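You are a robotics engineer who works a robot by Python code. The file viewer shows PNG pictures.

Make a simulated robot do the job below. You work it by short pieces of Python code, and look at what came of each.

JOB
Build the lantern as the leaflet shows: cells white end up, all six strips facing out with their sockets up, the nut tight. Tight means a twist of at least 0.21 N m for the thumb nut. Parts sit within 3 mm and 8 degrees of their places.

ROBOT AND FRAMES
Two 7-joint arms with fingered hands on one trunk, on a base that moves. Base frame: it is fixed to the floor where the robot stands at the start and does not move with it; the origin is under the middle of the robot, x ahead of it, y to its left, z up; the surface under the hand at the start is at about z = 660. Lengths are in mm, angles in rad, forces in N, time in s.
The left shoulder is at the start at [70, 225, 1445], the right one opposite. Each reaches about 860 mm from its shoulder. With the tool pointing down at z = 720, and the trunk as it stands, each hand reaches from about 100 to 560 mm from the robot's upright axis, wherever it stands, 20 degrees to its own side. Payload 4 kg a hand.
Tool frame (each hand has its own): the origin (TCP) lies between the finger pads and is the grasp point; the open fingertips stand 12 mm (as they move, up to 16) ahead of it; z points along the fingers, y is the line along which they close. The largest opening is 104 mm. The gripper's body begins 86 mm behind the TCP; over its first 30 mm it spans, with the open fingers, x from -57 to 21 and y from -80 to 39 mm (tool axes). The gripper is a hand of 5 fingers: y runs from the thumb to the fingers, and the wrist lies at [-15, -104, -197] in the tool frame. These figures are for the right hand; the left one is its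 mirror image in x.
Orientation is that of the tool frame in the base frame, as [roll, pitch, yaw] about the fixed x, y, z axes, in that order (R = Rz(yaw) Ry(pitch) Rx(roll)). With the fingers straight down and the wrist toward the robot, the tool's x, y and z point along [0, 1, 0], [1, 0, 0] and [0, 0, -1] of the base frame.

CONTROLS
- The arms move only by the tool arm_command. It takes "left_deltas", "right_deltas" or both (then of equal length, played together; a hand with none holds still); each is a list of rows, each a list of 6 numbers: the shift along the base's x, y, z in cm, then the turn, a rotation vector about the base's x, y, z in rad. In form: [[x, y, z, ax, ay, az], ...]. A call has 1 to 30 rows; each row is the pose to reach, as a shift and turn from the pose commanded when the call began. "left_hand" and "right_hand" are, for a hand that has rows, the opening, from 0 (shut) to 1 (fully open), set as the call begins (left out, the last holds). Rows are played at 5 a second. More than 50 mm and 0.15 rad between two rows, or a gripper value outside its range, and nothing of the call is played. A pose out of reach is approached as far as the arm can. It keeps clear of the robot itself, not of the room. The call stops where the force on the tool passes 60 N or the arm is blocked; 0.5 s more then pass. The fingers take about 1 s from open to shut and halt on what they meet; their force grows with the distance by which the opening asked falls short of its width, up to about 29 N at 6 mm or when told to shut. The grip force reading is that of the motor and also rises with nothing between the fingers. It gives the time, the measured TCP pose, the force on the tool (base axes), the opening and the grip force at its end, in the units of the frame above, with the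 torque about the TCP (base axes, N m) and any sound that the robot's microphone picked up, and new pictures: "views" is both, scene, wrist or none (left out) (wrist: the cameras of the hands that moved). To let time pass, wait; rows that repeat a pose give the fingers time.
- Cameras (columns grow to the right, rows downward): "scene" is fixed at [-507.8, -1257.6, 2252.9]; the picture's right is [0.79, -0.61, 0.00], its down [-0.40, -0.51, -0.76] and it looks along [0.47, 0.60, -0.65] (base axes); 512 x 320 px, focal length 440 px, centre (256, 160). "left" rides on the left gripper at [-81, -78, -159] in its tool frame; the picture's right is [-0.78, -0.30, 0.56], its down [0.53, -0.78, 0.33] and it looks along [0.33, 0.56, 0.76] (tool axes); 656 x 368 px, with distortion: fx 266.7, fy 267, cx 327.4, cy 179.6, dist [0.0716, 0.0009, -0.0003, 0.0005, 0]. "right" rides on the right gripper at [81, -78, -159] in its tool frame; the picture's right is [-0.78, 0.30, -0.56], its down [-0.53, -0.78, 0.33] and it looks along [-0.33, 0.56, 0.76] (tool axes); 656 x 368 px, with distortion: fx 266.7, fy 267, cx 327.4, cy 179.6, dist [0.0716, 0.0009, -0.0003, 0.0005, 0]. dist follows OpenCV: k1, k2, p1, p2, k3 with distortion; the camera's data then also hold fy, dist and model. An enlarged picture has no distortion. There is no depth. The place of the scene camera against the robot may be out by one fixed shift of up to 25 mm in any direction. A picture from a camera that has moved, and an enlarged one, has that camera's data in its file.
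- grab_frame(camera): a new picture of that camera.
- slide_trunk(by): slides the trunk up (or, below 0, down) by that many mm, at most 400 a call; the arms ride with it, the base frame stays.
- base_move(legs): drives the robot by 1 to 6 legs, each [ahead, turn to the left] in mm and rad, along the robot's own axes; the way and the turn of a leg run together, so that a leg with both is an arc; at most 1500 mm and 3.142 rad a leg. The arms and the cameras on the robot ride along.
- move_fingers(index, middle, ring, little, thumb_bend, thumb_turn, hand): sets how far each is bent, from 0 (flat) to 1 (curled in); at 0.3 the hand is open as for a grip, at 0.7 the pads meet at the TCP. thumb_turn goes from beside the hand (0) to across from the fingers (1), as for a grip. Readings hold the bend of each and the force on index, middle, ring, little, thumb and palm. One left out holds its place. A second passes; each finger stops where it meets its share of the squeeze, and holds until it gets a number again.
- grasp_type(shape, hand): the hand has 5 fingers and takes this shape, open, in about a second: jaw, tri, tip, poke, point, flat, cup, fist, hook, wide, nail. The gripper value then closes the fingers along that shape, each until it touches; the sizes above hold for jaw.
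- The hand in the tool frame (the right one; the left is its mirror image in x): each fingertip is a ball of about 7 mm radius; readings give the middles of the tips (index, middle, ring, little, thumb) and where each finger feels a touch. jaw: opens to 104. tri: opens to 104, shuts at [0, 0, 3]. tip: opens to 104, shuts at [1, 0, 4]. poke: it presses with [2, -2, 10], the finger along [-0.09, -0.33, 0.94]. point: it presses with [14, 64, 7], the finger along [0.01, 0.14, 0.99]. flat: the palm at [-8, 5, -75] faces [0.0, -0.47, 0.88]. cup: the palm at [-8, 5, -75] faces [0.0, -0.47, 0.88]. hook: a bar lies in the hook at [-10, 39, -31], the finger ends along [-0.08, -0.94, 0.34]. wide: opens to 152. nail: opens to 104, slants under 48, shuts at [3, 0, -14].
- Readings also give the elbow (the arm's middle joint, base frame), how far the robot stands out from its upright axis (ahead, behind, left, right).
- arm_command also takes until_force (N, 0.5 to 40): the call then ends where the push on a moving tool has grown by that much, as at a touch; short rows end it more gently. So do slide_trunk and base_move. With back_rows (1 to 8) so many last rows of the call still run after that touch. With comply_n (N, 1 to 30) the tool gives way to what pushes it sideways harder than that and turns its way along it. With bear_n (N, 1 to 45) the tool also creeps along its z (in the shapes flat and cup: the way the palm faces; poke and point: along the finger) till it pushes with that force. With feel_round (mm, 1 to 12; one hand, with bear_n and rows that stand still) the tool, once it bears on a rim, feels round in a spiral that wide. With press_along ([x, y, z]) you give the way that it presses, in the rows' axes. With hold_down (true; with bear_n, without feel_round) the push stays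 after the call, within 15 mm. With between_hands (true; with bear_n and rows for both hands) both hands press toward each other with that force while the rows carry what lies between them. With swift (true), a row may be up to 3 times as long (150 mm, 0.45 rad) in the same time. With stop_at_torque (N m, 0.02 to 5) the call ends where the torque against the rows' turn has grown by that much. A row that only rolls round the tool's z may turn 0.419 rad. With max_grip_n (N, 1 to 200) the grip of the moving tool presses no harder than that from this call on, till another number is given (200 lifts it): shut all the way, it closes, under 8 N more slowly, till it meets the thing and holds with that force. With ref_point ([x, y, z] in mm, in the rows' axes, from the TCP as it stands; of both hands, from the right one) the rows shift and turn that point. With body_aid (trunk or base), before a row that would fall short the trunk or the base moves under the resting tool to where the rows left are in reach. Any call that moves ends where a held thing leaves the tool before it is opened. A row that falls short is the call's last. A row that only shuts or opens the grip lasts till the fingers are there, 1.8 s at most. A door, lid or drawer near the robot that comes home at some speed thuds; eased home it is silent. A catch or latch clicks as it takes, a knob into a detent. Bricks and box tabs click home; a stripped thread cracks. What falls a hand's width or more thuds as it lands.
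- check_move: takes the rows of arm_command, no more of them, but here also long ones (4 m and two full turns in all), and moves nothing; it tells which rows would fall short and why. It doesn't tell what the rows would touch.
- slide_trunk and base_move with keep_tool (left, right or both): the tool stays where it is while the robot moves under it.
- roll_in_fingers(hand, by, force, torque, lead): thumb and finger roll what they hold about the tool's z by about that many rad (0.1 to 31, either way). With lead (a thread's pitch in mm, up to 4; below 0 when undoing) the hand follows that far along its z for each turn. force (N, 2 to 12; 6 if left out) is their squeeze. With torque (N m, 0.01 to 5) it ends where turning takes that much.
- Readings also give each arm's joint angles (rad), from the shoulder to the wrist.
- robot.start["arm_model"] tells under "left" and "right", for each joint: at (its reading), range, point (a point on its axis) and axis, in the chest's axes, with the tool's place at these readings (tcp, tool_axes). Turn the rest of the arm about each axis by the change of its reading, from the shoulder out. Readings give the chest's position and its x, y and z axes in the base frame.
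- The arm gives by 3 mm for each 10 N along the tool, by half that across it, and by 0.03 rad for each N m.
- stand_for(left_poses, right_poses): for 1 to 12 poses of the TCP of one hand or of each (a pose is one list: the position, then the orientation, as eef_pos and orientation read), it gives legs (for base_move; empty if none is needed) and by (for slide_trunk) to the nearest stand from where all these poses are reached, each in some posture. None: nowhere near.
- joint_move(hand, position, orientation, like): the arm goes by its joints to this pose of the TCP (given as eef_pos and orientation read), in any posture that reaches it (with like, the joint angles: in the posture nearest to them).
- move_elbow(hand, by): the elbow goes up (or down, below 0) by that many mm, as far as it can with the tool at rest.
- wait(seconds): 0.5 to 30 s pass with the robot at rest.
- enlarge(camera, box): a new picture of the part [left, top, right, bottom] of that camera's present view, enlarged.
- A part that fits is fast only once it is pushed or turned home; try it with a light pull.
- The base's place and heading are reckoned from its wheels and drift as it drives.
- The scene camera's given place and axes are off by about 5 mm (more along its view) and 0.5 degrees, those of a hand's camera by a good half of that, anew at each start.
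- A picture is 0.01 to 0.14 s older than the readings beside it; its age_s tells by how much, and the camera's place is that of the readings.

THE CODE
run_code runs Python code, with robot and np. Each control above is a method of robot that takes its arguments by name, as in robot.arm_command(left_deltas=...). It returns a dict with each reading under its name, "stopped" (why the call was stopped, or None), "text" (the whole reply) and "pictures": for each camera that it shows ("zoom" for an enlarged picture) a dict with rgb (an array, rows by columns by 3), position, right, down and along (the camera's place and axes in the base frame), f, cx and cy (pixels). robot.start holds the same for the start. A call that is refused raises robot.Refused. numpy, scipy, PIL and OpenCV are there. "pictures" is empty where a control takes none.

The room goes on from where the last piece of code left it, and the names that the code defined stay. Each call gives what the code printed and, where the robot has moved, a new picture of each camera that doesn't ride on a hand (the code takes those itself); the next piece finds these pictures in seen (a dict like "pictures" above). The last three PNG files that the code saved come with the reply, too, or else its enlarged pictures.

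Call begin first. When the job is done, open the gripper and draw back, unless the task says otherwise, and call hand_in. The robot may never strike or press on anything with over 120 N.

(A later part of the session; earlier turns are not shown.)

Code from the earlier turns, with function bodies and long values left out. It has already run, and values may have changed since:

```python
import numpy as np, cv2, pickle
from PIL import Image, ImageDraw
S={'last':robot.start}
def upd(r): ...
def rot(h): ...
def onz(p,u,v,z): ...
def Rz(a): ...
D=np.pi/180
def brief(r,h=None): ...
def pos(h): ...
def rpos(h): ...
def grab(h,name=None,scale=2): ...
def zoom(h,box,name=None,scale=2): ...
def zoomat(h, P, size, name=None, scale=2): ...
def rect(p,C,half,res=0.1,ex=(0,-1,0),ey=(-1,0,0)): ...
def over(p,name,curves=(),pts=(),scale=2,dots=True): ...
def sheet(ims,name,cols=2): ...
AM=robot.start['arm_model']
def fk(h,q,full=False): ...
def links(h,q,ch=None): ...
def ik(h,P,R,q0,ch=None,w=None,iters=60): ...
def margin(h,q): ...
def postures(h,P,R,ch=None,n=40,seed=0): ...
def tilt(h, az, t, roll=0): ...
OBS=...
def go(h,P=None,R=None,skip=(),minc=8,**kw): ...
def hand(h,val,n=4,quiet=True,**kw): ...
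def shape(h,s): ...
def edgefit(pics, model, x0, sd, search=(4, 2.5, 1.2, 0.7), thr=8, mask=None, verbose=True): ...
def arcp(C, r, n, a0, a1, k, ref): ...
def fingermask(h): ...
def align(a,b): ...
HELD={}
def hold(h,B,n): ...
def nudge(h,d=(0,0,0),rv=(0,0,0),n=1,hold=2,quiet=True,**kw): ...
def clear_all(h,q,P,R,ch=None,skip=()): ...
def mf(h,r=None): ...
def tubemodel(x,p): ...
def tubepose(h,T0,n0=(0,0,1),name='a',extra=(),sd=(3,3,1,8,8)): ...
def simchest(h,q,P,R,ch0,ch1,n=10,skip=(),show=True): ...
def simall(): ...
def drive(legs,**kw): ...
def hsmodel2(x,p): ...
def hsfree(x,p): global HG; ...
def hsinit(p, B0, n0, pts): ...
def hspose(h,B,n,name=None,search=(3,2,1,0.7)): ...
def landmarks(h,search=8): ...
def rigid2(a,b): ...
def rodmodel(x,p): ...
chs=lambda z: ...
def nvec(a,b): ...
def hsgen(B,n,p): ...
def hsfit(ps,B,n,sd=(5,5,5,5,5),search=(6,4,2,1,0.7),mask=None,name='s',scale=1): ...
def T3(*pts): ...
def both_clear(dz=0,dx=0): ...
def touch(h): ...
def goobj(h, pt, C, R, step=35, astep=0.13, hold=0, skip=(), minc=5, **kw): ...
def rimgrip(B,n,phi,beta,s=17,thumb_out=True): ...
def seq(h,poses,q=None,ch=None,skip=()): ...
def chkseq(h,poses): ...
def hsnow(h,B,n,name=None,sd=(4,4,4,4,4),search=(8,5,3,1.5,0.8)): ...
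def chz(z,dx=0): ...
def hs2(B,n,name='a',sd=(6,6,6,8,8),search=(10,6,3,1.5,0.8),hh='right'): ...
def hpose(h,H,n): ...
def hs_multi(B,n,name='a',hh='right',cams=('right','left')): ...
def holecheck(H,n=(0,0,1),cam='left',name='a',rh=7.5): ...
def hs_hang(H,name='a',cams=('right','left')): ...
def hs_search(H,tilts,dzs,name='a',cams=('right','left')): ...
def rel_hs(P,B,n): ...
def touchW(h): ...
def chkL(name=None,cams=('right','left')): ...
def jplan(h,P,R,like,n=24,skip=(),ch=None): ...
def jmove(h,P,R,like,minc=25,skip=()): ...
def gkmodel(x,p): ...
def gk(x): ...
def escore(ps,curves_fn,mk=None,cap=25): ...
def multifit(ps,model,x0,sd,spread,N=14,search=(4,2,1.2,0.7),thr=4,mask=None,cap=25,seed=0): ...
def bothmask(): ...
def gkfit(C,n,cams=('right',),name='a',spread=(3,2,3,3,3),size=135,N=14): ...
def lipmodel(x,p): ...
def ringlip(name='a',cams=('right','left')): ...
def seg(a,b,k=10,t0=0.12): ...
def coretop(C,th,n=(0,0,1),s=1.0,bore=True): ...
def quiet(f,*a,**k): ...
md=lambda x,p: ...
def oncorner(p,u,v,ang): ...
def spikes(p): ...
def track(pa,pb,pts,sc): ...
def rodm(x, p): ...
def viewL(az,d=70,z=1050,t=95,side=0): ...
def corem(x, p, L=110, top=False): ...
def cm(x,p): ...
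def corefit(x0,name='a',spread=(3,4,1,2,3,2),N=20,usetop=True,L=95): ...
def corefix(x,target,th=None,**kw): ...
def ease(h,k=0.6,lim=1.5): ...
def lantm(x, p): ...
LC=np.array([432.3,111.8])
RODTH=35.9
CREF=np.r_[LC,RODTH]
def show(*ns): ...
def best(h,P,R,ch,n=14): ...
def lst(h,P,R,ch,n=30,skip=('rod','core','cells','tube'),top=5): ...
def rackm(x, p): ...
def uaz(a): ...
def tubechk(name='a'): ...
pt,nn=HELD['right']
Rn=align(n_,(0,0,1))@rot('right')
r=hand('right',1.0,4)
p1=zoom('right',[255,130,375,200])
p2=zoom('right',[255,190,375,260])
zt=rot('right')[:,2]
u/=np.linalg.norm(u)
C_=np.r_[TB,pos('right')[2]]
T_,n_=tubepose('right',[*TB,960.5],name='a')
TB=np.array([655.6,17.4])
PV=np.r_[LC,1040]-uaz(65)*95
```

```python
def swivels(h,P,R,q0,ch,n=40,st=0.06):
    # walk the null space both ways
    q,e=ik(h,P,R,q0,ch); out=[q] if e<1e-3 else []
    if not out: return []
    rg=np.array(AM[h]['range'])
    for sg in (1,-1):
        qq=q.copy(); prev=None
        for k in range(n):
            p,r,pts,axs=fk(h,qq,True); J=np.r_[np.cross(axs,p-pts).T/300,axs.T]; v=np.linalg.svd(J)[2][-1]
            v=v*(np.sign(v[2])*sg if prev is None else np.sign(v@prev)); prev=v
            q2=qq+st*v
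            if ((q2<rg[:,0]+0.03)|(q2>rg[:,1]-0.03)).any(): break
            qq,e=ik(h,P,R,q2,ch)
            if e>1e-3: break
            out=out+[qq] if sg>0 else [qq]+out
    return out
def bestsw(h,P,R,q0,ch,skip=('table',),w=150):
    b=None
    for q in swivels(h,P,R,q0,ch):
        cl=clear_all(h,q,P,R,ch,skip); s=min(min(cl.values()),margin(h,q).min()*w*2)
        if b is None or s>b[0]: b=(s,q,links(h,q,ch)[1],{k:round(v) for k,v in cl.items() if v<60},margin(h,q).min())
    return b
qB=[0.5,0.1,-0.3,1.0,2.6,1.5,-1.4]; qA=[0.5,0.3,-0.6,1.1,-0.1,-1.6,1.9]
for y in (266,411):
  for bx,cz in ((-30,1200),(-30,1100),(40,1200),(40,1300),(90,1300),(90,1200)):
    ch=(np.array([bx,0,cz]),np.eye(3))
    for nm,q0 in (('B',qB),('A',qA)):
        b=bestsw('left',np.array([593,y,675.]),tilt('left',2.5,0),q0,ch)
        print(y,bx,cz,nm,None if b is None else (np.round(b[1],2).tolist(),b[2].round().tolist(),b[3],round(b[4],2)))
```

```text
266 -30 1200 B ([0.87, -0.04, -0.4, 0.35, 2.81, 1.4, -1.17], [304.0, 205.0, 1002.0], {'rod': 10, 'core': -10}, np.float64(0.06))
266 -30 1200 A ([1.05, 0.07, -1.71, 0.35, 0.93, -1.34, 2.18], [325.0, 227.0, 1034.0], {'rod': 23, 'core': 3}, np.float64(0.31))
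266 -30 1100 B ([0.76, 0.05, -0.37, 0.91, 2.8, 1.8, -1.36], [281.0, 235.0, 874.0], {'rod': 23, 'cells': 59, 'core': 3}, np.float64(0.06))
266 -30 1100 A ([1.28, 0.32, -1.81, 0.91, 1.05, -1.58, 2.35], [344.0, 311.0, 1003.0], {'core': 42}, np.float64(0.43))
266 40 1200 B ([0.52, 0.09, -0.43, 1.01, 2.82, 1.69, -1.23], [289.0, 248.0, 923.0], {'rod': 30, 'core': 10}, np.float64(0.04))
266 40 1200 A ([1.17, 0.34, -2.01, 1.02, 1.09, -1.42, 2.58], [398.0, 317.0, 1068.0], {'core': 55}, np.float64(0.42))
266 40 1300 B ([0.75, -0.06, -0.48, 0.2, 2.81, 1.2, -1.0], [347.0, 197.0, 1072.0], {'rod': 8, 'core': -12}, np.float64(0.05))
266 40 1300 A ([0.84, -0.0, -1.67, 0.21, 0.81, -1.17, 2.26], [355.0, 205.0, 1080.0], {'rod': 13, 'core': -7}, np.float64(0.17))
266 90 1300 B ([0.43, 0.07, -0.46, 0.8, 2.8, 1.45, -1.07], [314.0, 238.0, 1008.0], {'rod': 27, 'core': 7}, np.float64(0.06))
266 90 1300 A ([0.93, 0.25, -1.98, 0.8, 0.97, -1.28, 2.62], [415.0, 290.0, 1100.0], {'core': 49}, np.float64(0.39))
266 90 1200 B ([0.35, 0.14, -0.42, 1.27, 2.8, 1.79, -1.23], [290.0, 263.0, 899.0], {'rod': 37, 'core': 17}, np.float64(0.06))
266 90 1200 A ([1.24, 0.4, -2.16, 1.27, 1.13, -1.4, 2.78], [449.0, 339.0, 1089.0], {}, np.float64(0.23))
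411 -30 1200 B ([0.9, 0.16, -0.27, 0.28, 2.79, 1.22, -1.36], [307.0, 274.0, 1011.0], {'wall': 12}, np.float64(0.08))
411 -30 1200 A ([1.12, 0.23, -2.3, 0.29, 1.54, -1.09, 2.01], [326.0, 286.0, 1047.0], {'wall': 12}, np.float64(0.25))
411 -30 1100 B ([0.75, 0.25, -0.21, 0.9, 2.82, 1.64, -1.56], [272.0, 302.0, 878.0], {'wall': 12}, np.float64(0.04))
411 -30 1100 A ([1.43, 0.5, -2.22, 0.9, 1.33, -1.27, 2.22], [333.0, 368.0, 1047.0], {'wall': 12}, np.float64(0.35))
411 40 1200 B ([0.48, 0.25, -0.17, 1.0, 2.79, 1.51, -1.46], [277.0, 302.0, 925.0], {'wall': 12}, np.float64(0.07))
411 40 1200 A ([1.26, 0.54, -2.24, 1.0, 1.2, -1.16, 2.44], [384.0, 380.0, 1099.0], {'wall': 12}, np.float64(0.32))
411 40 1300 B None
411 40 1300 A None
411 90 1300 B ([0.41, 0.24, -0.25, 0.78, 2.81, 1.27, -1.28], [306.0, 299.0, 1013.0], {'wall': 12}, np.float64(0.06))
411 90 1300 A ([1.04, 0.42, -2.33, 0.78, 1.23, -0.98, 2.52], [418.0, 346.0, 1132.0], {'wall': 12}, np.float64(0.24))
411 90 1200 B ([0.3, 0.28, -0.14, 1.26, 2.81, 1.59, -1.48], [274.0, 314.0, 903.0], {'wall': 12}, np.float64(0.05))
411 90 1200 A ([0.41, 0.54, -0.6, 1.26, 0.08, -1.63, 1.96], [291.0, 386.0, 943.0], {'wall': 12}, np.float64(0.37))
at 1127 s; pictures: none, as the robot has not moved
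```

```python
def sph(h,q,P,R,ch,tp):
    s=1 if h=='right' else -1
    L=[((6*s,15,4),9),((-11*s,15,4),9),((0,-15,3),10),((6*s,35,-32),12),((-11*s,35,-32),12),((-27*s,-5,-42),9),((-42*s,-5,-45),9),((-27*s,26,-45),13),((-42*s,26,-45),13),((0,-30,-32),15),
       ((0,-45,-75),25),((0,20,-80),25),((-35*s,20,-80),25),((-15*s,-25,-105),41),((-15*s,-60,-145),48),((-15*s,-104,-197),55),((81*s,-78,-159),32),((50*s,-78,-165),20)]
    c=np.array([l[0] for l in L],float); r=np.array([l[1] for l in L],float); W=P+c@R.T
    sh,e,w=links(h,q,ch); A=[sh+(e-sh)*t for t in np.linspace(0.3,1,5)]+[e+(w-e)*t for t in np.linspace(0.12,0.9,7)]
    return np.r_[W,A],np.r_[r,[68]*5,np.linspace(60,48,7)]
def dual(qL,PL,RL,qR,PR,RR,ch):
    a,ra=sph('left',qL,PL,RL,ch,None); b,rb=sph('right',qR,PR,RR,ch,None)
    return float((np.linalg.norm(a[:,None]-b[None],axis=-1)-ra[:,None]-rb[None]).min())
import time; t0=time.time()
ch=(np.array([-100,0,1400.]),np.eye(3)); res=[]
for az in (-30,0,30):
  for t in (0,45,90):
    for sep in (190,):
      for C in ([400,0,1150],[450,50,1250]):
        RL=tilt('left',az,t); RR=tilt('right',az,t); d=RR[:,0]; C=np.array(C,float); PR=C+d*sep/2; PL=C-d*sep/2
        Ls=postures('left',PL,RL,ch,n=8); Rs=postures('right',PR,RR,ch,n=8); b=None
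        for qL,eL,mL in Ls:
            if eL[1]>385: continue
            for qR,eR,mR in Rs:
                s=dual(qL,PL,RL,qR,PR,RR,ch)
                sc=min(s,200*mL,200*mR)
                if b is None or sc>b[0]: b=(round(sc),round(s),np.round(qL,1).tolist(),np.round(qR,1).tolist())
        print(az,t,C,b)
print(time.time()-t0)
```

```text
-30 0 [ 400.    0. 1150.] (-7, -7, [2.2, -0.1, -2.3, 2.0, -1.3, 1.2, -0.3], [1.6, -0.2, -2.0, 0.7, 1.7, -2.0, 2.9])
-30 0 [ 450.   50. 1250.] None
-30 45 [ 400.    0. 1150.] (12, 66, [0.4, 0.3, -1.3, 2.2, 2.7, 1.9, -0.8], [1.9, -0.2, -2.2, 1.2, 1.6, -1.9, -2.6])
-30 45 [ 450.   50. 1250.] None
-30 90 [ 400.    0. 1150.] None
-30 90 [ 450.   50. 1250.] None
0 0 [ 400.    0. 1150.] (-64, -64, [2.2, -0.4, -2.4, 1.7, 2.3, -1.3, 2.9], [1.8, -0.4, -2.5, 0.8, -1.0, 1.6, -0.7])
0 0 [ 450.   50. 1250.] None
0 45 [ 400.    0. 1150.] (17, 66, [0.1, -0.3, -0.9, 1.8, 1.9, 1.9, -0.9], [2.1, -0.2, -2.3, 1.6, 1.5, -1.6, -2.8])
0 45 [ 450.   50. 1250.] None
0 90 [ 400.    0. 1150.] (4, 4, [0.5, -0.1, -1.4, 1.3, -1.0, -2.0, -3.0], [0.0, -0.4, -0.8, 1.8, -1.7, -1.4, 2.6])
0 90 [ 450.   50. 1250.] (-27, -27, [0.1, -0.2, -0.7, 1.6, 1.5, 1.3, -0.3], [0.6, -0.4, -1.0, 1.6, 1.8, 1.8, -0.6])
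30 0 [ 400.    0. 1150.] (-85, -85, [2.0, -0.3, -2.3, 1.3, 2.4, -1.6, -3.0], [1.9, -0.4, -2.4, 1.1, -1.2, 1.4, -0.9])
30 0 [ 450.   50. 1250.] None
30 45 [ 400.    0. 1150.] None
30 45 [ 450.   50. 1250.] (-70, -70, [1.8, -0.3, -2.1, 1.4, 1.7, -2.0, -2.4], [1.5, -0.0, -1.3, 1.6, -2.7, 1.9, -0.6])
30 90 [ 400.    0. 1150.] None
30 90 [ 450.   50. 1250.] None
17.446173667907715
at 1127 s; pictures: none, as the robot has not moved
```

```python
def slotP(sl,z,r=22.3): return np.r_[LC+r*uaz(sl)[:2],z]
t0=time.time()
for sl in (335.9,5.9,35.9,65.9,95.9,125.9,155.9,185.9,215.9):
    print('slot',sl)
    for bx in (90,20,-60,-160):
        ch=(np.array([bx,0,1443.]),np.eye(3)); P=slotP(sl,1280); R=tilt('left',sl+180,90)
        ps=postures('left',P,R,ch,n=7); outs=[]
        for q,el,mg in ps:
            if any(np.abs(q-o).max()<0.5 for o in outs): continue
            outs.append(q)
        bs=[bestsw('left',P,R,q,ch,skip=('rod','core','cells','table'),w=60) for q in outs[:3]]
        bs=[b for b in bs if b and b[0]>5]; seenq=[]
        for b in sorted(bs,key=lambda b:-b[0]):
            if any(np.abs(b[1]-o).max()<0.5 for o in seenq): continue
            seenq.append(b[1]); print('    ',bx,np.round(b[1],2).tolist(),b[2].round().tolist(),b[3],round(b[4],2))
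print(time.time()-t0)
```

```text
slot 335.9
slot 5.9
     90 [1.68, 0.55, -2.36, 1.42, 0.2, 1.64, 2.44] [449.0, 384.0, 1461.0] {'wall': 21} 0.2
     90 [0.66, 0.45, -0.59, 1.42, -0.79, 1.94, -2.92] [358.0, 360.0, 1216.0] {'wall': 44} 0.07
     20 [1.42, 0.49, -1.92, 1.02, -0.01, 1.84, 2.7] [386.0, 363.0, 1391.0] {'wall': 41} 0.17
     20 [1.13, 0.5, -1.3, 1.02, 2.74, -1.9, -0.17] [363.0, 366.0, 1321.0] {'wall': 38} 0.11
     20 [1.64, 0.34, -2.47, 1.02, -2.78, -1.88, -0.71] [405.0, 325.0, 1448.0] {} 0.09
slot 35.9
     90 [0.27, 0.44, -0.08, 1.76, 2.11, -1.69, 0.41] [259.0, 364.0, 1160.0] {'wall': 38} 0.31
     90 [0.27, 0.41, -0.05, 1.76, -1.05, 1.72, -2.72] [260.0, 356.0, 1156.0] {'wall': 46} 0.28
     20 [0.48, 0.35, -0.1, 1.47, -1.11, 1.79, -2.79] [251.0, 337.0, 1177.0] {} 0.22
     -60 [1.62, 0.53, -2.41, 1.03, 0.54, 1.58, 2.5] [301.0, 382.0, 1443.0] {'wall': 21} 0.15
     -60 [1.61, 0.55, -2.38, 1.03, -2.63, -1.57, -0.63] [299.0, 385.0, 1440.0] {'wall': 18} 0.19
     -60 [0.75, 0.23, -0.06, 1.03, -1.28, 1.93, -2.92] [243.0, 299.0, 1221.0] {} 0.08
slot 65.9
     90 [-0.09, 0.27, 0.29, 2.13, -1.3, 1.47, -2.61] [151.0, 319.0, 1126.0] {} 0.39
     90 [-0.11, 0.36, 0.24, 2.13, 1.89, -1.38, 0.5] [144.0, 346.0, 1136.0] {'wall': 54} 0.39
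     20 [0.12, 0.3, 0.19, 1.91, 1.81, -1.44, 0.5] [147.0, 326.0, 1134.0] {} 0.56
     20 [0.16, 0.16, 0.3, 1.91, -1.44, 1.6, -2.61] [159.0, 282.0, 1125.0] {} 0.39
     -60 [0.35, 0.32, 0.07, 1.61, 1.81, -1.42, 0.42] [136.0, 331.0, 1157.0] {} 0.59
     -60 [0.4, 0.1, 0.3, 1.61, -1.56, 1.66, -2.69] [154.0, 263.0, 1148.0] {} 0.31
     -160 [0.68, 0.34, -0.11, 1.13, 1.87, -1.4, 0.23] [121.0, 333.0, 1213.0] {} 0.61
     -160 [0.69, 0.16, 0.19, 1.13, -1.56, 1.59, -2.88] [131.0, 281.0, 1204.0] {} 0.12
slot 95.9
     90 [-0.61, 0.5, 0.24, 2.47, -1.41, 0.61, -2.65] [11.0, 388.0, 1198.0] {'wall': 8} 0.04
     20 [-0.3, 0.44, 0.16, 2.31, -1.58, 0.73, -2.48] [20.0, 369.0, 1154.0] {'wall': 28} 0.2
     -60 [-0.02, 0.36, 0.09, 2.08, -1.66, 0.84, -2.45] [25.0, 344.0, 1135.0] {'wall': 52} 0.43
     -160 [0.29, 0.26, 0.06, 1.74, 1.44, -0.93, 0.59] [20.0, 310.0, 1143.0] {} 0.66
     -160 [0.29, 0.34, -0.02, 1.74, -1.64, 0.84, -2.54] [18.0, 335.0, 1151.0] {} 0.46
slot 125.9
     -60 [-0.2, 0.49, -0.24, 2.38, -0.13, -0.5, 2.1] [-29.0, 377.0, 1152.0] {'wall': 18} 0.13
     -60 [-0.24, -0.24, 0.13, 2.38, -2.43, 0.78, -2.35] [-47.0, 149.0, 1126.0] {} 0.13
     -160 [0.1, 0.37, -0.24, 2.09, 0.15, -0.5, 1.82] [-41.0, 340.0, 1137.0] {'wall': 55} 0.43
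slot 155.9
     -60 [-0.39, -0.24, -0.37, 2.37, -1.02, -0.56, 2.11] [-94.0, 138.0, 1141.0] {} 0.15
     -60 [0.2, 0.53, -0.98, 2.37, 2.12, 1.45, -0.41] [79.0, 376.0, 1157.0] {'wall': 22} 0.15
     -160 [0.33, 0.42, -0.81, 2.11, 2.29, 1.26, -0.43] [24.0, 346.0, 1157.0] {'wall': 50} 0.41
     -160 [0.05, 0.02, -0.43, 2.11, -0.93, -0.86, 2.35] [-55.0, 225.0, 1114.0] {} 0.41
     -160 [1.47, 0.55, -2.1, 2.11, -0.26, -1.86, -2.68] [197.0, 384.0, 1405.0] {'wall': 17} 0.15
slot 185.9
     90 [-0.6, -0.15, -0.96, 2.28, 1.04, 1.35, -0.37] [-14.0, 159.0, 1170.0] {} 0.24
     90 [-0.26, 0.05, -1.16, 2.28, -1.93, -1.73, 2.59] [83.0, 222.0, 1122.0] {} 0.24
     20 [-0.11, -0.01, -1.0, 2.2, 1.39, 1.66, -0.57] [64.0, 204.0, 1114.0] {} 0.32
     20 [-0.09, 0.0, -1.01, 2.2, -1.74, -1.69, 2.56] [70.0, 209.0, 1113.0] {} 0.32
     -60 [0.09, -0.04, -0.87, 2.05, -1.56, -1.63, 2.58] [53.0, 197.0, 1116.0] {} 0.36
     -60 [0.1, -0.03, -0.87, 2.05, 1.59, 1.64, -0.56] [56.0, 200.0, 1117.0] {} 0.36
     -160 [0.36, -0.03, -0.79, 1.78, 1.81, 1.63, -0.48] [40.0, 202.0, 1140.0] {} 0.37
     -160 [0.33, -0.06, -0.75, 1.78, -1.37, -1.58, 2.66] [32.0, 193.0, 1137.0] {} 0.35
slot 215.9
     90 [-0.2, -0.35, -0.94, 1.91, -2.2, -1.96, 2.64] [110.0, 96.0, 1143.0] {} 0.05
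     90 [-0.2, -0.35, -0.94, 1.91, 0.95, 1.96, -0.51] [110.0, 97.0, 1142.0] {} 0.04
23.095890045166016
at 1127 s; pictures: none, as the robot has not moved
```

```python
h='right'
R=tilt('right',65.9,70)
PV=np.r_[LC,930]-uaz(65.9)*95
q=seq('right',[(PV,R)])
q=seq('right',[(np.r_[LC,930]-uaz(65.9)*3,R),(np.r_[LC,930]-uaz(95.9)*3,tilt('right',95.9,70)),(np.r_[LC,930]-uaz(125.9)*3,tilt('right',125.9,70))],q=q,skip=('rod','core'))
go('right',np.r_[LC,900]-uaz(65.9)*130,tilt('right',65.9,45),minc=30)
p=grab('right','a')
im=rect(p,np.r_[LC-[20,20],666],(150,150),res=0.4); Image.fromarray(im).save('b.png')
```

```text
plan right [393.51  25.08 930.  ] q [ 0.22  0.57 -1.07  2.27 -0.5  -0.91  2.34] elb [ 108. -389.  923.] err 0.000 marg 0.02 {}
plan right [431.08 109.06 930.  ] q [ 0.34  0.29 -1.12  2.04 -0.49 -0.97  2.28] elb [ 153. -303.  901.] err 0.000 marg 0.24 {}
plan right [432.61 108.82 930.  ] q [ 0.76  0.55 -1.33  1.92  0.13 -0.39  2.12] elb [ 241. -383.  993.] err 0.000 marg 0.47 {}
plan right [434.06 109.37 930.  ] q [ 1.39  0.43 -2.    1.53  0.38  0.4   2.24] elb [ 339. -347. 1137.] err 0.000 marg 0.56 {}
right pos [379.4  -8.4 898.5] rpy [-180.  -45.   66.] F [0.2, 0.1, -0.6] T [0.03, 0.01, 0.0] gap 99.7 ff [0.0, 0.0, 0.0, 0.1, 0.0, 0.0]
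    elbow [153.9, -392.1, 940.7] pred [ 155. -392.  940.] q [ 0.39  0.58 -1.15  2.36 -0.19 -1.37  2.01] {}
at 1128 s; pictures: scene, a.png, b.png
```

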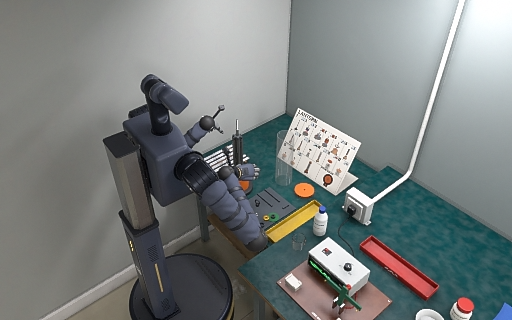

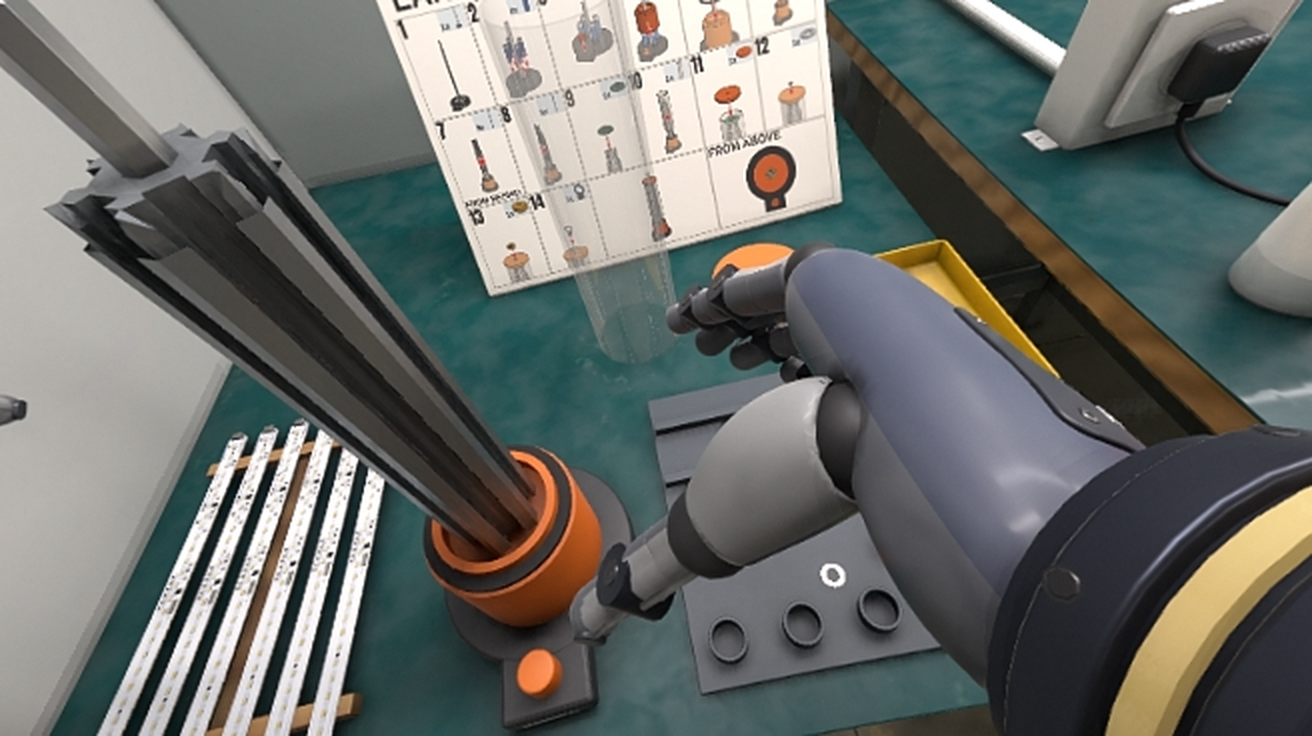

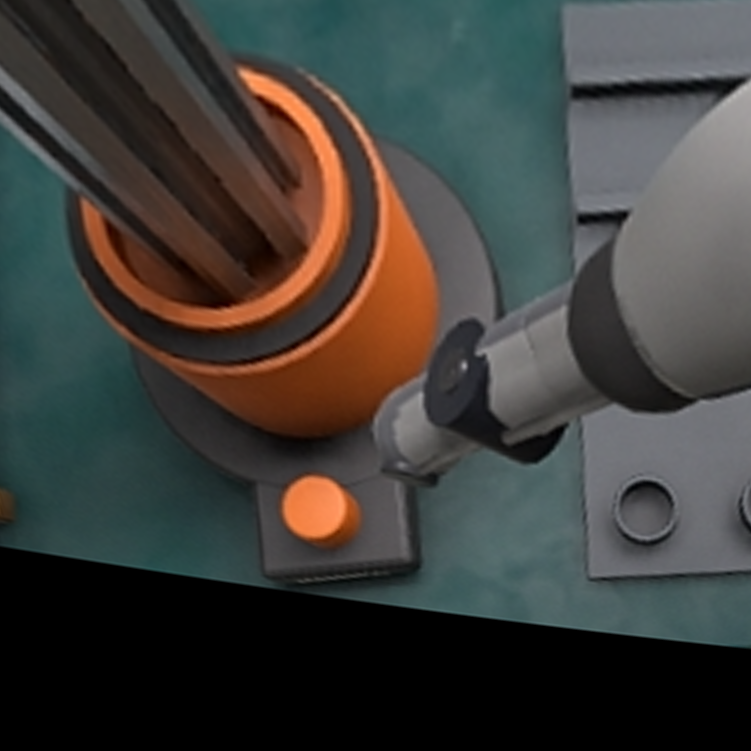

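```python
TS=78
def swP(az,z=930,c=None,d=3): return np.r_[LC if c is None else c,z]-uaz(az)*d
R=tilt('right',RODTH+30,TS)
go('right',swP(RODTH+30,d=100),R,minc=25)
shape('right','tri'); hand('right',0.85,4,max_grip_n=15)
q=seq('right',[(swP(RODTH+30),R)]+[(swP(RODTH+30+a),tilt('right',RODTH+30+a,TS)) for a in (15,30,45,60)],skip=('rod','core'))
print(chkseq('right',[(swP(RODTH+30),R)]+[(swP(RODTH+30+a),tilt('right',RODTH+30+a,TS)) for a in (15,30,45,60)]))
go('right',swP(RODTH+30),R,skip=('core','rod'),step=15,hold=2)
print(S['last']['right_fingertips'])
p=zoomat('right',np.r_[LC,985],130)
X=multifit([p],lantm,[*LC,1004,RODTH],[3,3,1,3],[1,1,0.5,1],N=4,search=(2.5,1.5,0.8,0.5),thr=5); over(p,'a',lantm(X,p))
print('axis in tool',rot('right').T@(np.r_[X[:2],930]-rpos('right')))
```

```text
right pos [390.2  20.6 929.6] rpy [179.1 -78.   66.6] F [-0.3, -0.2, 0.2] T [-0.02, 0.0, -0.01] gap 99.7 ff [0.0, 0.0, 0.1, 0.0, 0.0, 0.2]
    elbow [83.8, -392.8, 921.6] pred [  82. -393.  919.] q [ 0.12  0.58 -1.02  2.22 -0.71 -0.74  2.55] {}
plan right [431.08 109.06 930.  ] q [ 0.27  0.29 -1.09  1.99 -0.66 -0.8   2.46] elb [ 132. -305.  894.] err 0.000 marg 0.29 {}
plan right [431.83 108.84 930.  ] q [ 0.45  0.45 -1.16  1.96 -0.39 -0.55  2.43] elb [ 178. -353.  929.] err 0.000 marg 0.52 {}
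plan right [432.61 108.82 930.  ] q [ 0.69  0.55 -1.32  1.86 -0.16 -0.24  2.42] elb [ 228. -382.  979.] err 0.000 marg 0.55 {}
plan right [433.37 109.   930.  ] q [ 0.96  0.55 -1.54  1.69 -0.04  0.11  2.48] elb [ 277. -383. 1034.] err 0.000 marg 0.52 {}
plan right [434.06 109.37 930.  ] q [ 1.13  0.46 -1.7   1.46 -0.05  0.48  2.57] elb [ 313. -357. 1069.] err 0.000 marg 0.43 {}
every row is in reach
right fingertips at the last pose, as now bent (base frame): [[472.0, 145.0, 937.0], [474.0, 142.0, 920.0], [464.0, 57.0, 917.0], [467.0, 49.0, 907.0], [391.0, 82.0, 929.0]]
right pos [430.5 109.6 930.9] rpy [179.1 -78.   66.6] F [0.5, -0.2, -0.2] T [-0.01, -0.03, -0.01] gap 87.0 ff [0.0, 0.0, 0.1, 0.1, 0.0, 0.0]
    elbow [129.2, -303.5, 893.9] pred [ 132. -305.  894.] q [ 0.25  0.29 -1.08  1.99 -0.67 -0.8   2.44] {}
[[8.2, 51.1, 3.6], [-8.5, 51.1, 3.6], [-25.4, -7.3, -54.4], [-36.6, -9.0, -61.3], [0.3, -52.1, 3.1]]
   scores [7032, 7031, 7031, 7031]
   edgefit [ 433.52  111.56 1004.05   35.78] inl [24, 24, 24, 5, 6, 24, 24, 24, 6, 6, 20, 21, 24, 24, 6, 6, 7, 0, 0]
axis in tool [-0.26  1.94  3.15]
at 1134 s; pictures: scene, a.png
```

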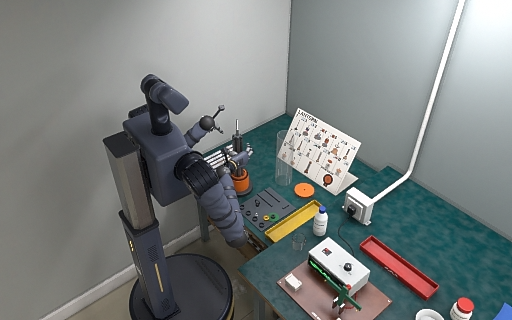

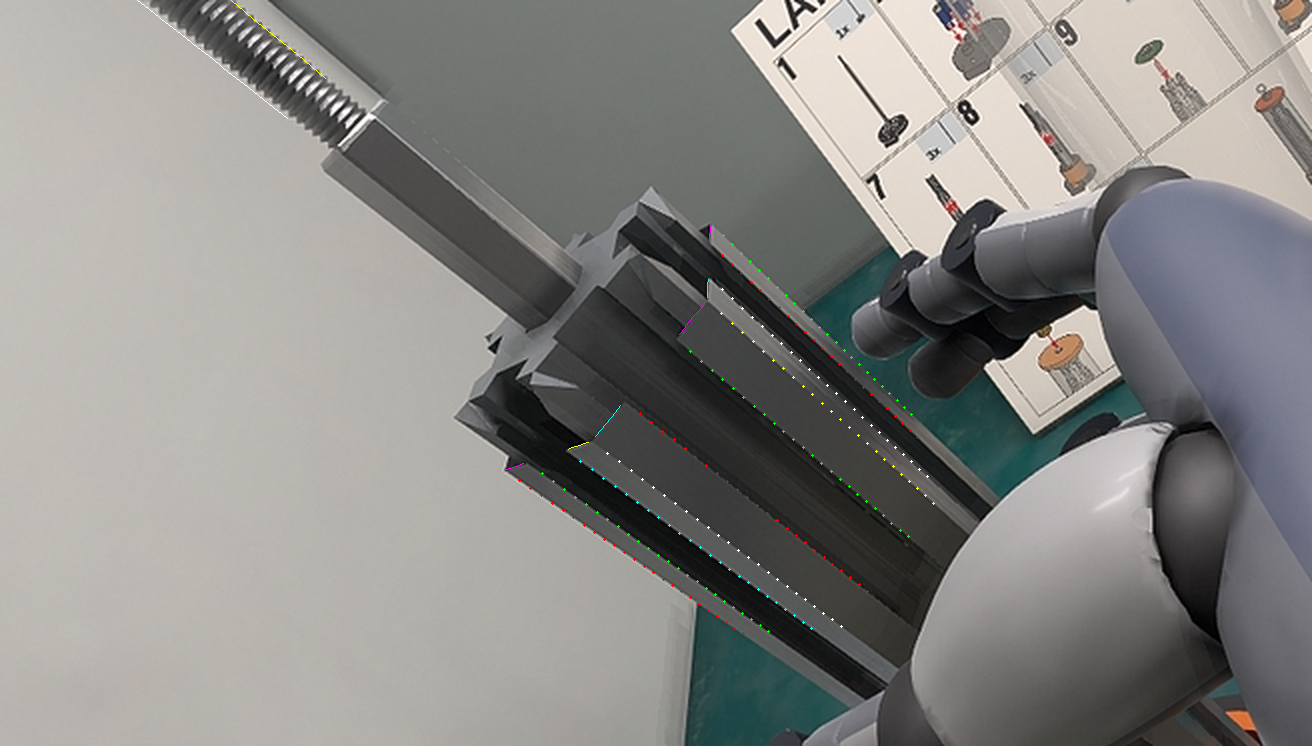

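```python
nudge('right',R[:,1]*2.2,n=1,hold=1)
hand('right',0.45,3,max_grip_n=15); r=hand('right',0,5,max_grip_n=15); brief(r,'right'); print(r['right_fingertips'],r['right_touch'])
ease('right')
hold('right',np.r_[LC,930],(0,0,1)); pt=HELD['right'][0]
r=goobj('right',pt,np.r_[LC+[0,3],930],Rz(15*D)@rot('right'),astep=0.04,hold=2,skip=('rod','core','cells')); brief(r,'right'); print(r['right_fingertips'])
def lantfit(h,X0,name='a',z=985,size=130,sd=(3,3,1,4),spread=(1.5,1.5,0.3,3),N=8):
    global CREF
    CREF=np.r_[X0[0],X0[1],X0[3]]
    ps=[zoomat(c,np.r_[X0[:2],z],size) for c in ([h] if isinstance(h,str) else h)]
    md=lambda x,p: corem(np.r_[x[0],x[1],x[2]-250,0,0,x[3],27.03,5.95],p,L=70,top=True)
    X=multifit(ps,md,X0,sd,spread,N=N,search=(2.5,1.5,0.8,0.5),thr=5)
    if name: sheet([over(p,None,md(X,p),scale=1.4) for p in ps],name)
    return X
X=lantfit('right',[LC[0],LC[1]+3,1004,RODTH+13])
```

```text
right pos [433.  108.8 930.4] rpy [178.8 -78.   66.9] F [-0.9, 0.4, -0.2] T [0.06, -0.02, -0.08] gap 36.2 ff [12.2, 8.9, 0.0, 0.0, 16.6, 0.0]
[[7.2, 24.6, 3.9], [-7.7, 24.4, 3.8], [-25.0, -6.0, -63.1], [-35.8, -6.4, -69.8], [-0.5, -25.8, 3.3]] [[9.2, 22.5, 4.0], [-7.9, 23.0, 1.2], None, None, [-0.8, -23.7, -0.3]]
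right pos [436.5 109.8 930.3] rpy [-179.6  -78.2   79.1] F [-1.5, -5.1, -1.0] T [-0.01, -0.09, -0.7] gap 33.6 ff [16.9, 10.3, 0.1, 0.1, 17.0, 0.1]
[[7.8, 22.1, 2.3], [-8.4, 23.7, 4.6], [-25.6, -3.5, -66.1], [-37.5, -4.3, -71.5], [2.0, -25.3, 3.4]]
   scores [6358, 6358, 6358, 6358, 3418, 3021]
   edgefit [ 433.72  115.25 1003.8    46.23] inl [24, 24, 22, 5, 6, 20, 22, 24, 6, 5, 21, 24, 24, 22, 6, 6]
at 1140 s; pictures: scene, a.png
```

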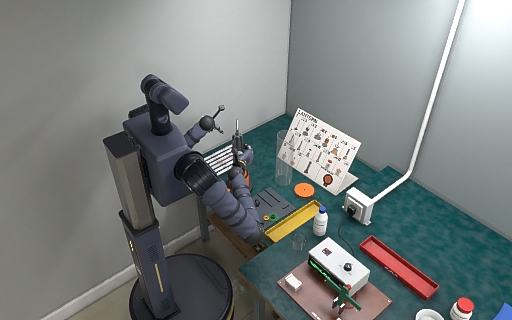

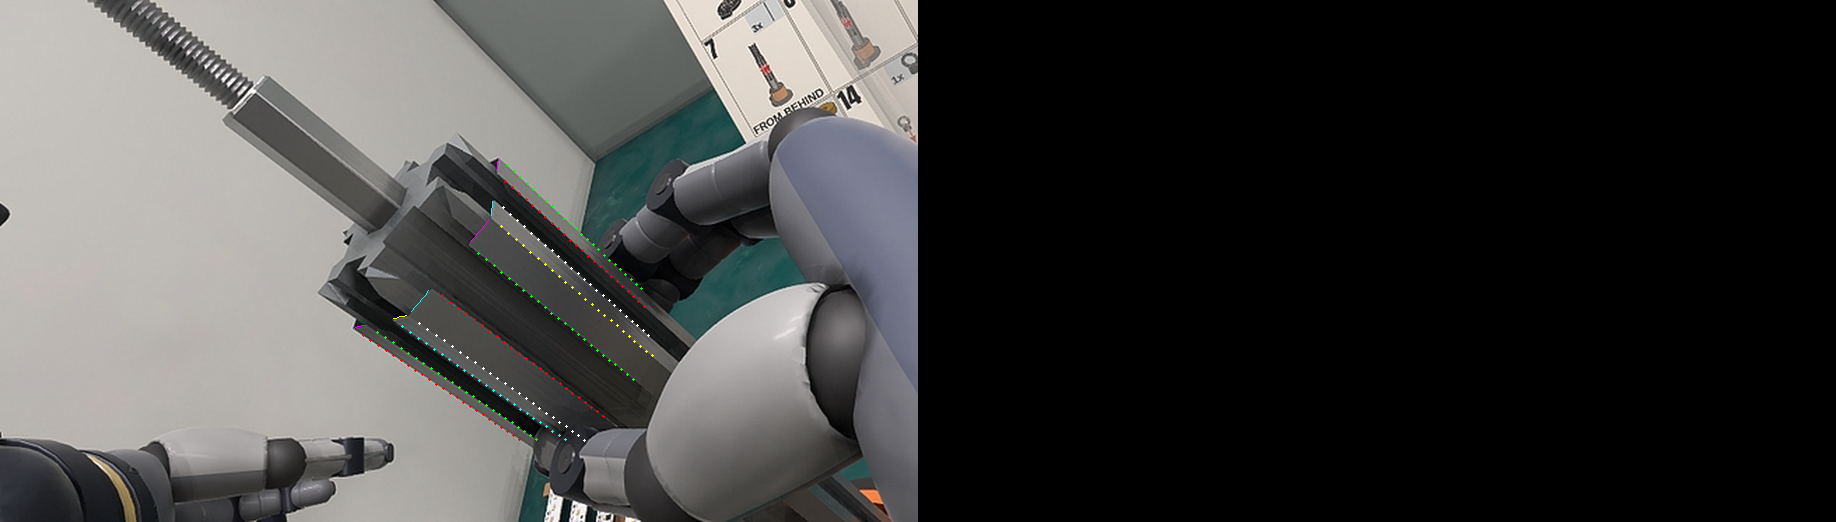

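```python
s1=zoomat('scene',np.r_[LC-[4,23],700],260)
pr=grab('right','b')
try:
    pl=zoomat('left',np.r_[LC,700],200)
except Exception as e: print(e); pl=s1
sheet([over(s1,None,scale=1.4),over(pl,None,scale=1.4)],'a'); print(mf('right'),S['last']['right_ft_torque'] if 'right_ft_torque' in S['last'] else [k for k in S['last'] if 'right' in k])
```

```text
out of view 379.29579116469887 655.8501541286995
[-0.53 -3.83  0.25] ['right_eef_pos', 'right_orientation', 'right_ft_force', 'right_mean force', 'right_wrist_torque', 'right_finger_gap', 'right_finger_force', 'right_shape', 'right_bend', 'right_finger forces', 'right_fingertips', 'right_touch', 'right_joint angles', 'right_elbow', "right joints allow a turn about the tool's z of"]
at 1140 s; pictures: b.png, a.png
```

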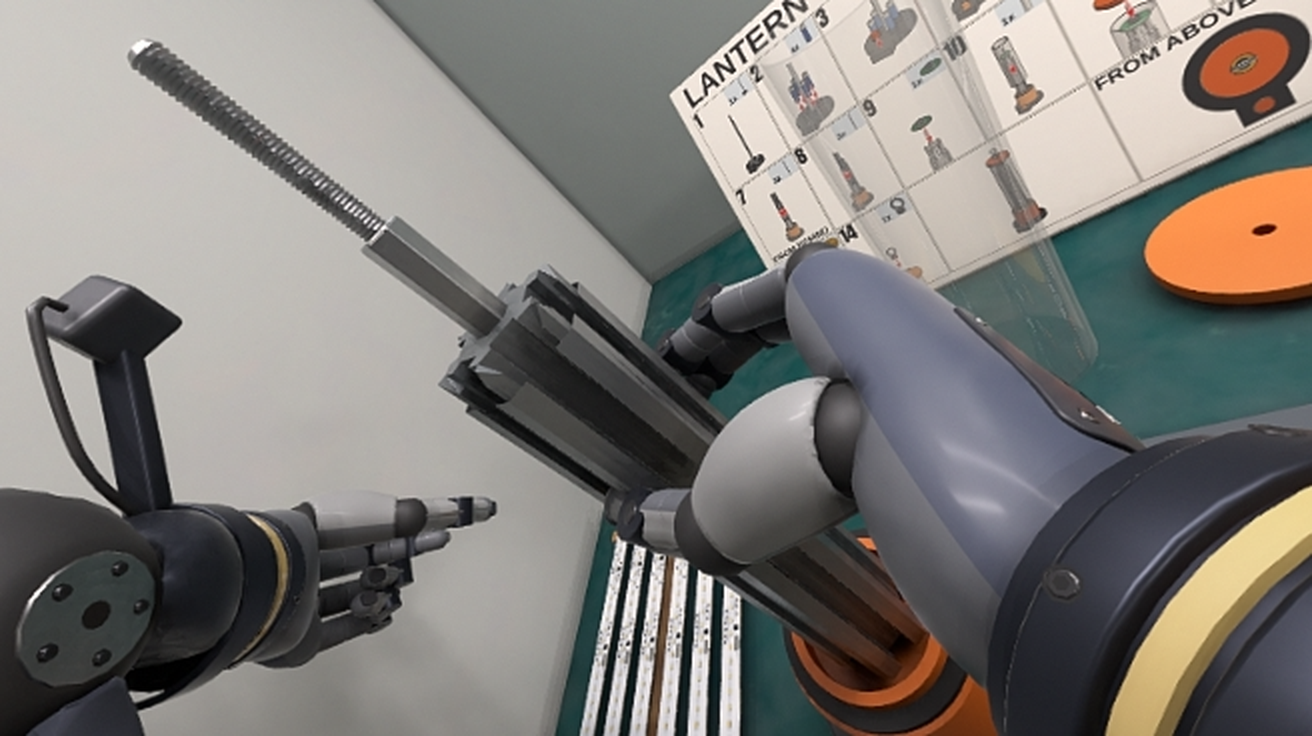

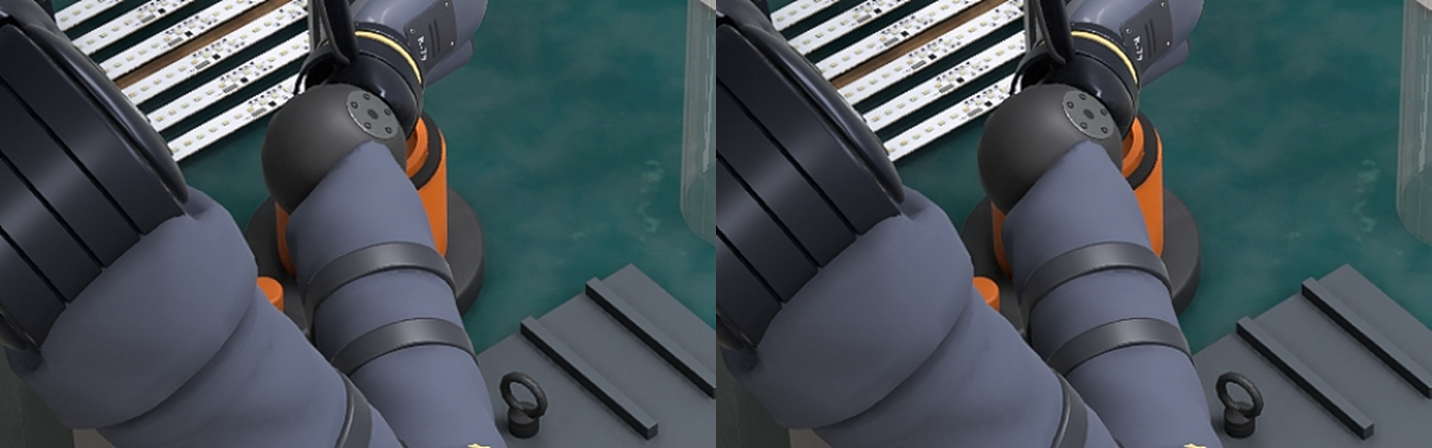

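```python
def leanfit(h,X,name='a'):
    ps=[zoomat(h,np.r_[X[:2],985],130),zoomat(h,np.r_[X[:2],790],130)]
    top=lambda p: p is ps[0]
    def md(x,p):
        c=np.r_[x[0],x[1],x[2],x[3],x[4],x[5],27.03,5.95]
        if top(p): return corem(c,p,L=70,top=True)
        n=np.array([x[3]/100,x[4]/100,1]); C=c[:3]+11*n
        return corem(c,p,L=70)[:0]+[arcp(C,39.6,n,-80,80,40,p['position']),arcp(C,34,n,-80,80,40,p['position']),arcp(C-7.7*n,48,n,-80,80,40,p['position'])]
    x=multifit(ps,md,[X[0],X[1],754,0,0,X[3]],[3,3,1,2,2,3],[1,1,.3,.5,.5,1],N=8,search=(3,1.5,0.8,0.5),thr=5,mask=fingermask(h))
    sheet([over(p,None,md(x,p),scale=1.4) for p in ps],name); return x
x=leanfit('right',X); print(np.round(x,2))
print(onz(s1,268/1.4,287/1.4,702)+[4,23,0], np.degrees(np.arctan2(104-112,351.7-433)))
```

```text
scores [7608, 7603, 7602, 7599, 7597, 7596]
   edgefit [433.68 116.   753.84   0.03  -0.34  46.29] inl [24, 22, 21, 4, 6, 19, 22, 24, 6, 5, 21, 24, 24, 23, 6, 6, 20, 20, 3]
[433.68 116.   753.84   0.03  -0.34  46.29]
[358.44  99.53 702.  ] -174.38013091988927
at 1140 s; pictures: a.png
```

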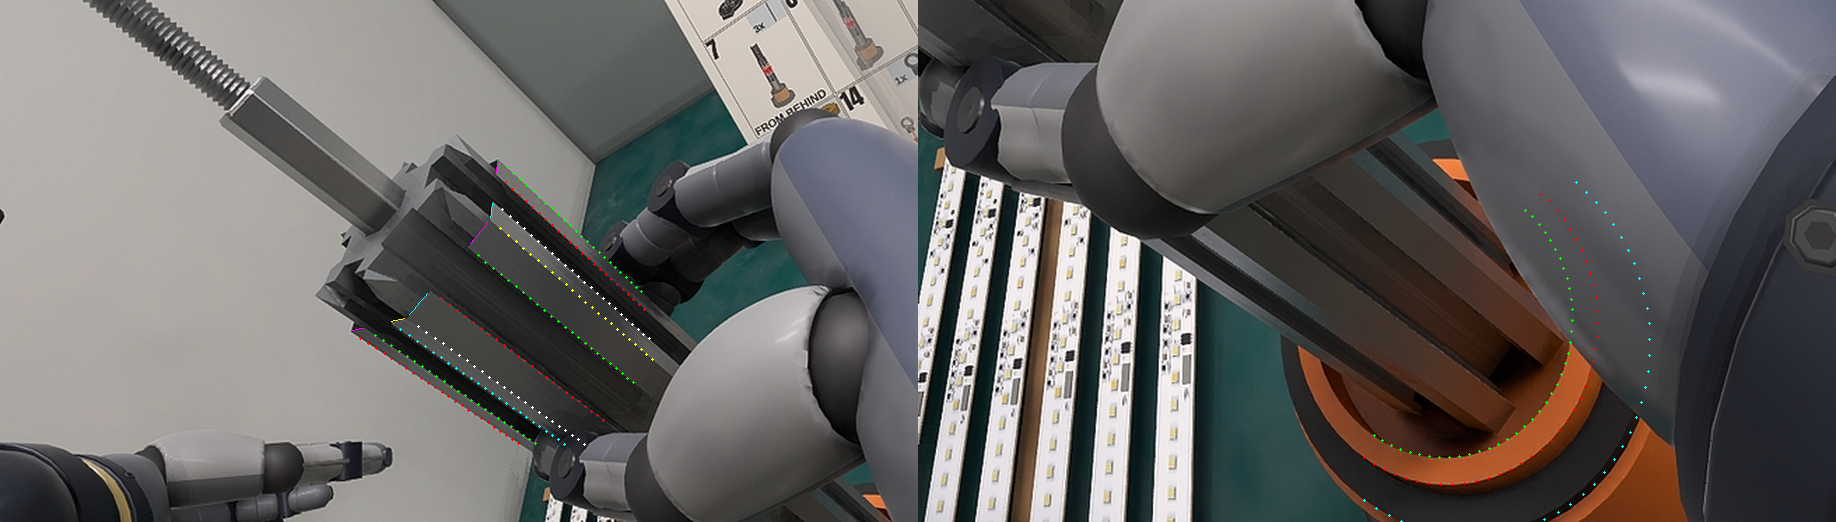

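```python
th=X[3]; c=LC+[0,3]
for i in range(3):
    c=c+[0,2.3]
    r=goobj('right',pt,np.r_[c,930],Rz(16.5*D)@rot('right'),astep=0.04,hold=2,skip=('rod','core','cells')); brief(r,'right')
    X=lantfit('right',[c[0]+1,c[1],1004,th+16.5],N=4); th=X[3]
    if abs(r['right_wrist_torque'][2])>1.0: break
print(r['right_fingertips'])
```

```text
right pos [435.1 113.2 930.3] rpy [-178.8  -78.1   95. ] F [0.9, -3.8, 0.7] T [0.1, -0.02, -0.74] gap 33.4 ff [22.9, 8.3, 0.1, 0.1, 17.4, 0.0]
   scores [3228, 2754, 2301, 2282]
   edgefit [ 436.08  119.21 1003.95   70.18] inl [24, 22, 13, 19, 0, 3, 0, 24, 22, 3, 2, 2]
right pos [436.6 117.6 930.5] rpy [-179.   -78.3  112.4] F [3.4, -1.6, 1.1] T [0.09, 0.06, -0.27] gap 32.4 ff [22.0, 10.8, 0.0, 0.0, 14.3, 0.1]
   scores [3452, 3242, 2986, 2540]
   edgefit [ 434.4   128.58 1003.14   86.69] inl [24, 24, 0, 4, 3, 20, 12, 19, 0, 1, 18, 23]
right pos [436.8 121.1 929.9] rpy [179.3 -78.1 130.3] F [3.0, -1.9, 0.3] T [-0.02, 0.1, -0.43] gap 32.4 ff [18.6, 6.7, 0.0, 0.0, 14.6, 0.0]
   scores [3114, 3073, 2814, 2184]
   edgefit [ 434.52  125.36 1003.36  104.84] inl [24, 1, 1, 1, 3, 18, 24, 23, 0, 0, 17, 11]
[[8.4, 24.5, 4.3], [-8.2, 20.9, 4.3], [-25.6, -3.5, -66.1], [-37.5, -4.3, -71.5], [2.2, -26.5, 2.8]]
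at 1147 s; pictures: scene, a.png
```

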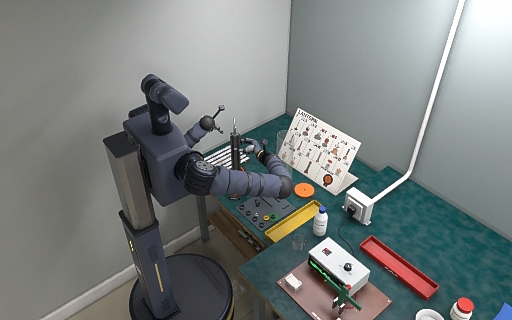

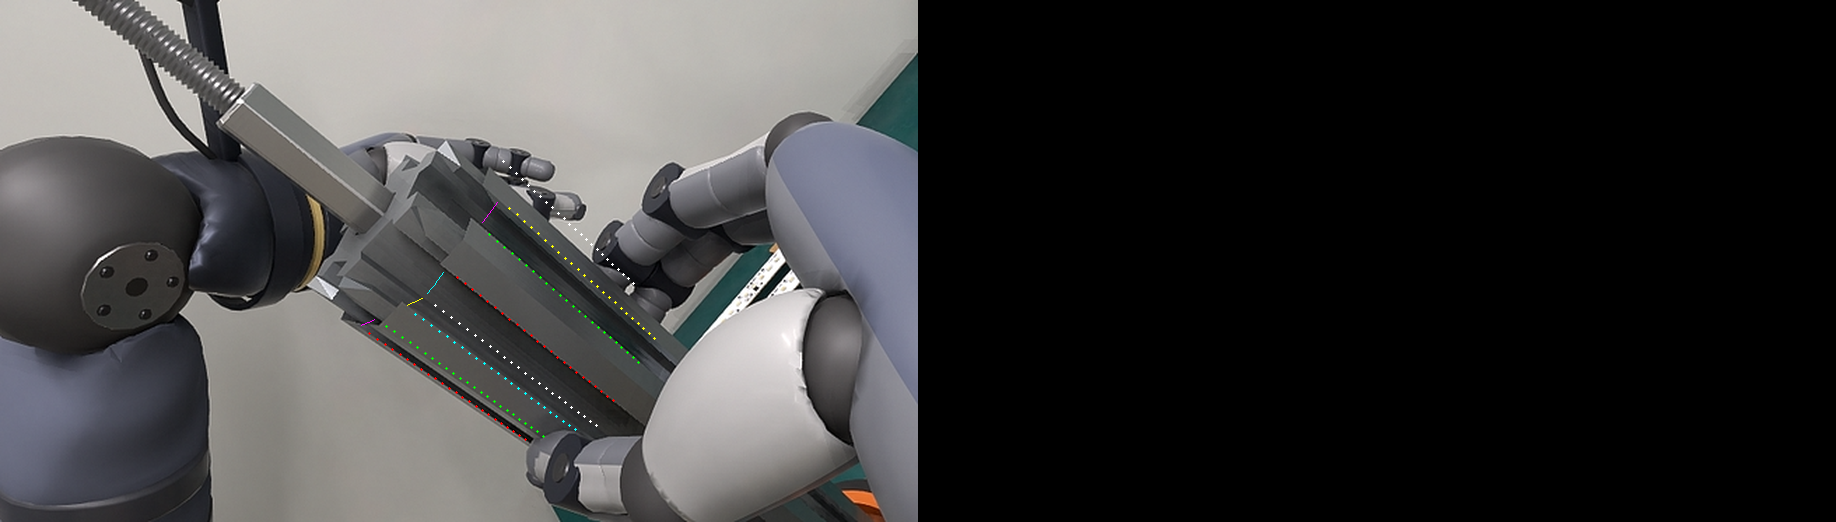

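```python
def lantsearch(h,c,name='a',z=985,size=130,ths=None,th0=None):
    global CREF
    ps=[zoomat(k,np.r_[c,z],size) for k in ([h] if isinstance(h,str) else h)]
    md=lambda x,p: corem(np.r_[x[0],x[1],x[2]-250,0,0,x[3],27.03,5.95],p,L=70,top=True)
    res=[]
    for th in (np.arange(0,60,4.) if ths is None else ths):
        CREF=np.r_[c,th]
        for dx,dy in ((0,0),(2.5,2.5),(-2.5,-2.5),(2.5,-2.5),(-2.5,2.5)):
            try: x=edgefit(ps,md,[c[0]+dx,c[1]+dy,1004,th],[3,3,0.7,4],search=(2.5,1.2,0.6),thr=5,verbose=False)
            except Exception: continue
            n=sum(len(k) for p in ps for k in md(x,p)); res.append((escore(ps,lambda p:md(x,p),None,25)/n,x))
    res.sort(key=lambda r:-r[0]); print([(round(r[0],1),np.round(r[1],1).tolist()) for r in res[:5]])
    X=res[0][1]; CREF=np.r_[X[:2],X[3]]
    X=edgefit(ps,md,X,[3,3,0.7,4],search=(1.2,0.6,0.4),thr=5)
    if name: sheet([over(p,None,md(X,p),scale=1.4) for p in ps],name)
    return X
X=lantsearch('right',np.array([435,121.]))
s1=zoomat('scene',np.r_[LC-[4,23],760],330,'b'); print(S['last']['right_touch'])
```

```text
[(np.float32(20.4), [430.4, 128.6, 1004.1, 24.8]), (np.float32(19.2), [430.5, 130.9, 1003.4, 23.7]), (np.float32(19.2), [430.5, 130.9, 1003.4, 23.7]), (np.float32(19.2), [430.5, 131.0, 1003.4, 23.7]), (np.float32(17.4), [430.3, 123.4, 1005.9, 26.2])]
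   edgefit [ 430.39  128.62 1004.16   24.78] inl [24, 22, 21, 24, 6, 5, 18, 24, 19, 22, 6, 6]
[[10.0, 25.8, 9.7], [-3.6, 20.1, 11.0], None, None, [0.9, -24.7, 2.5]]
at 1147 s; pictures: a.png, b.png
```

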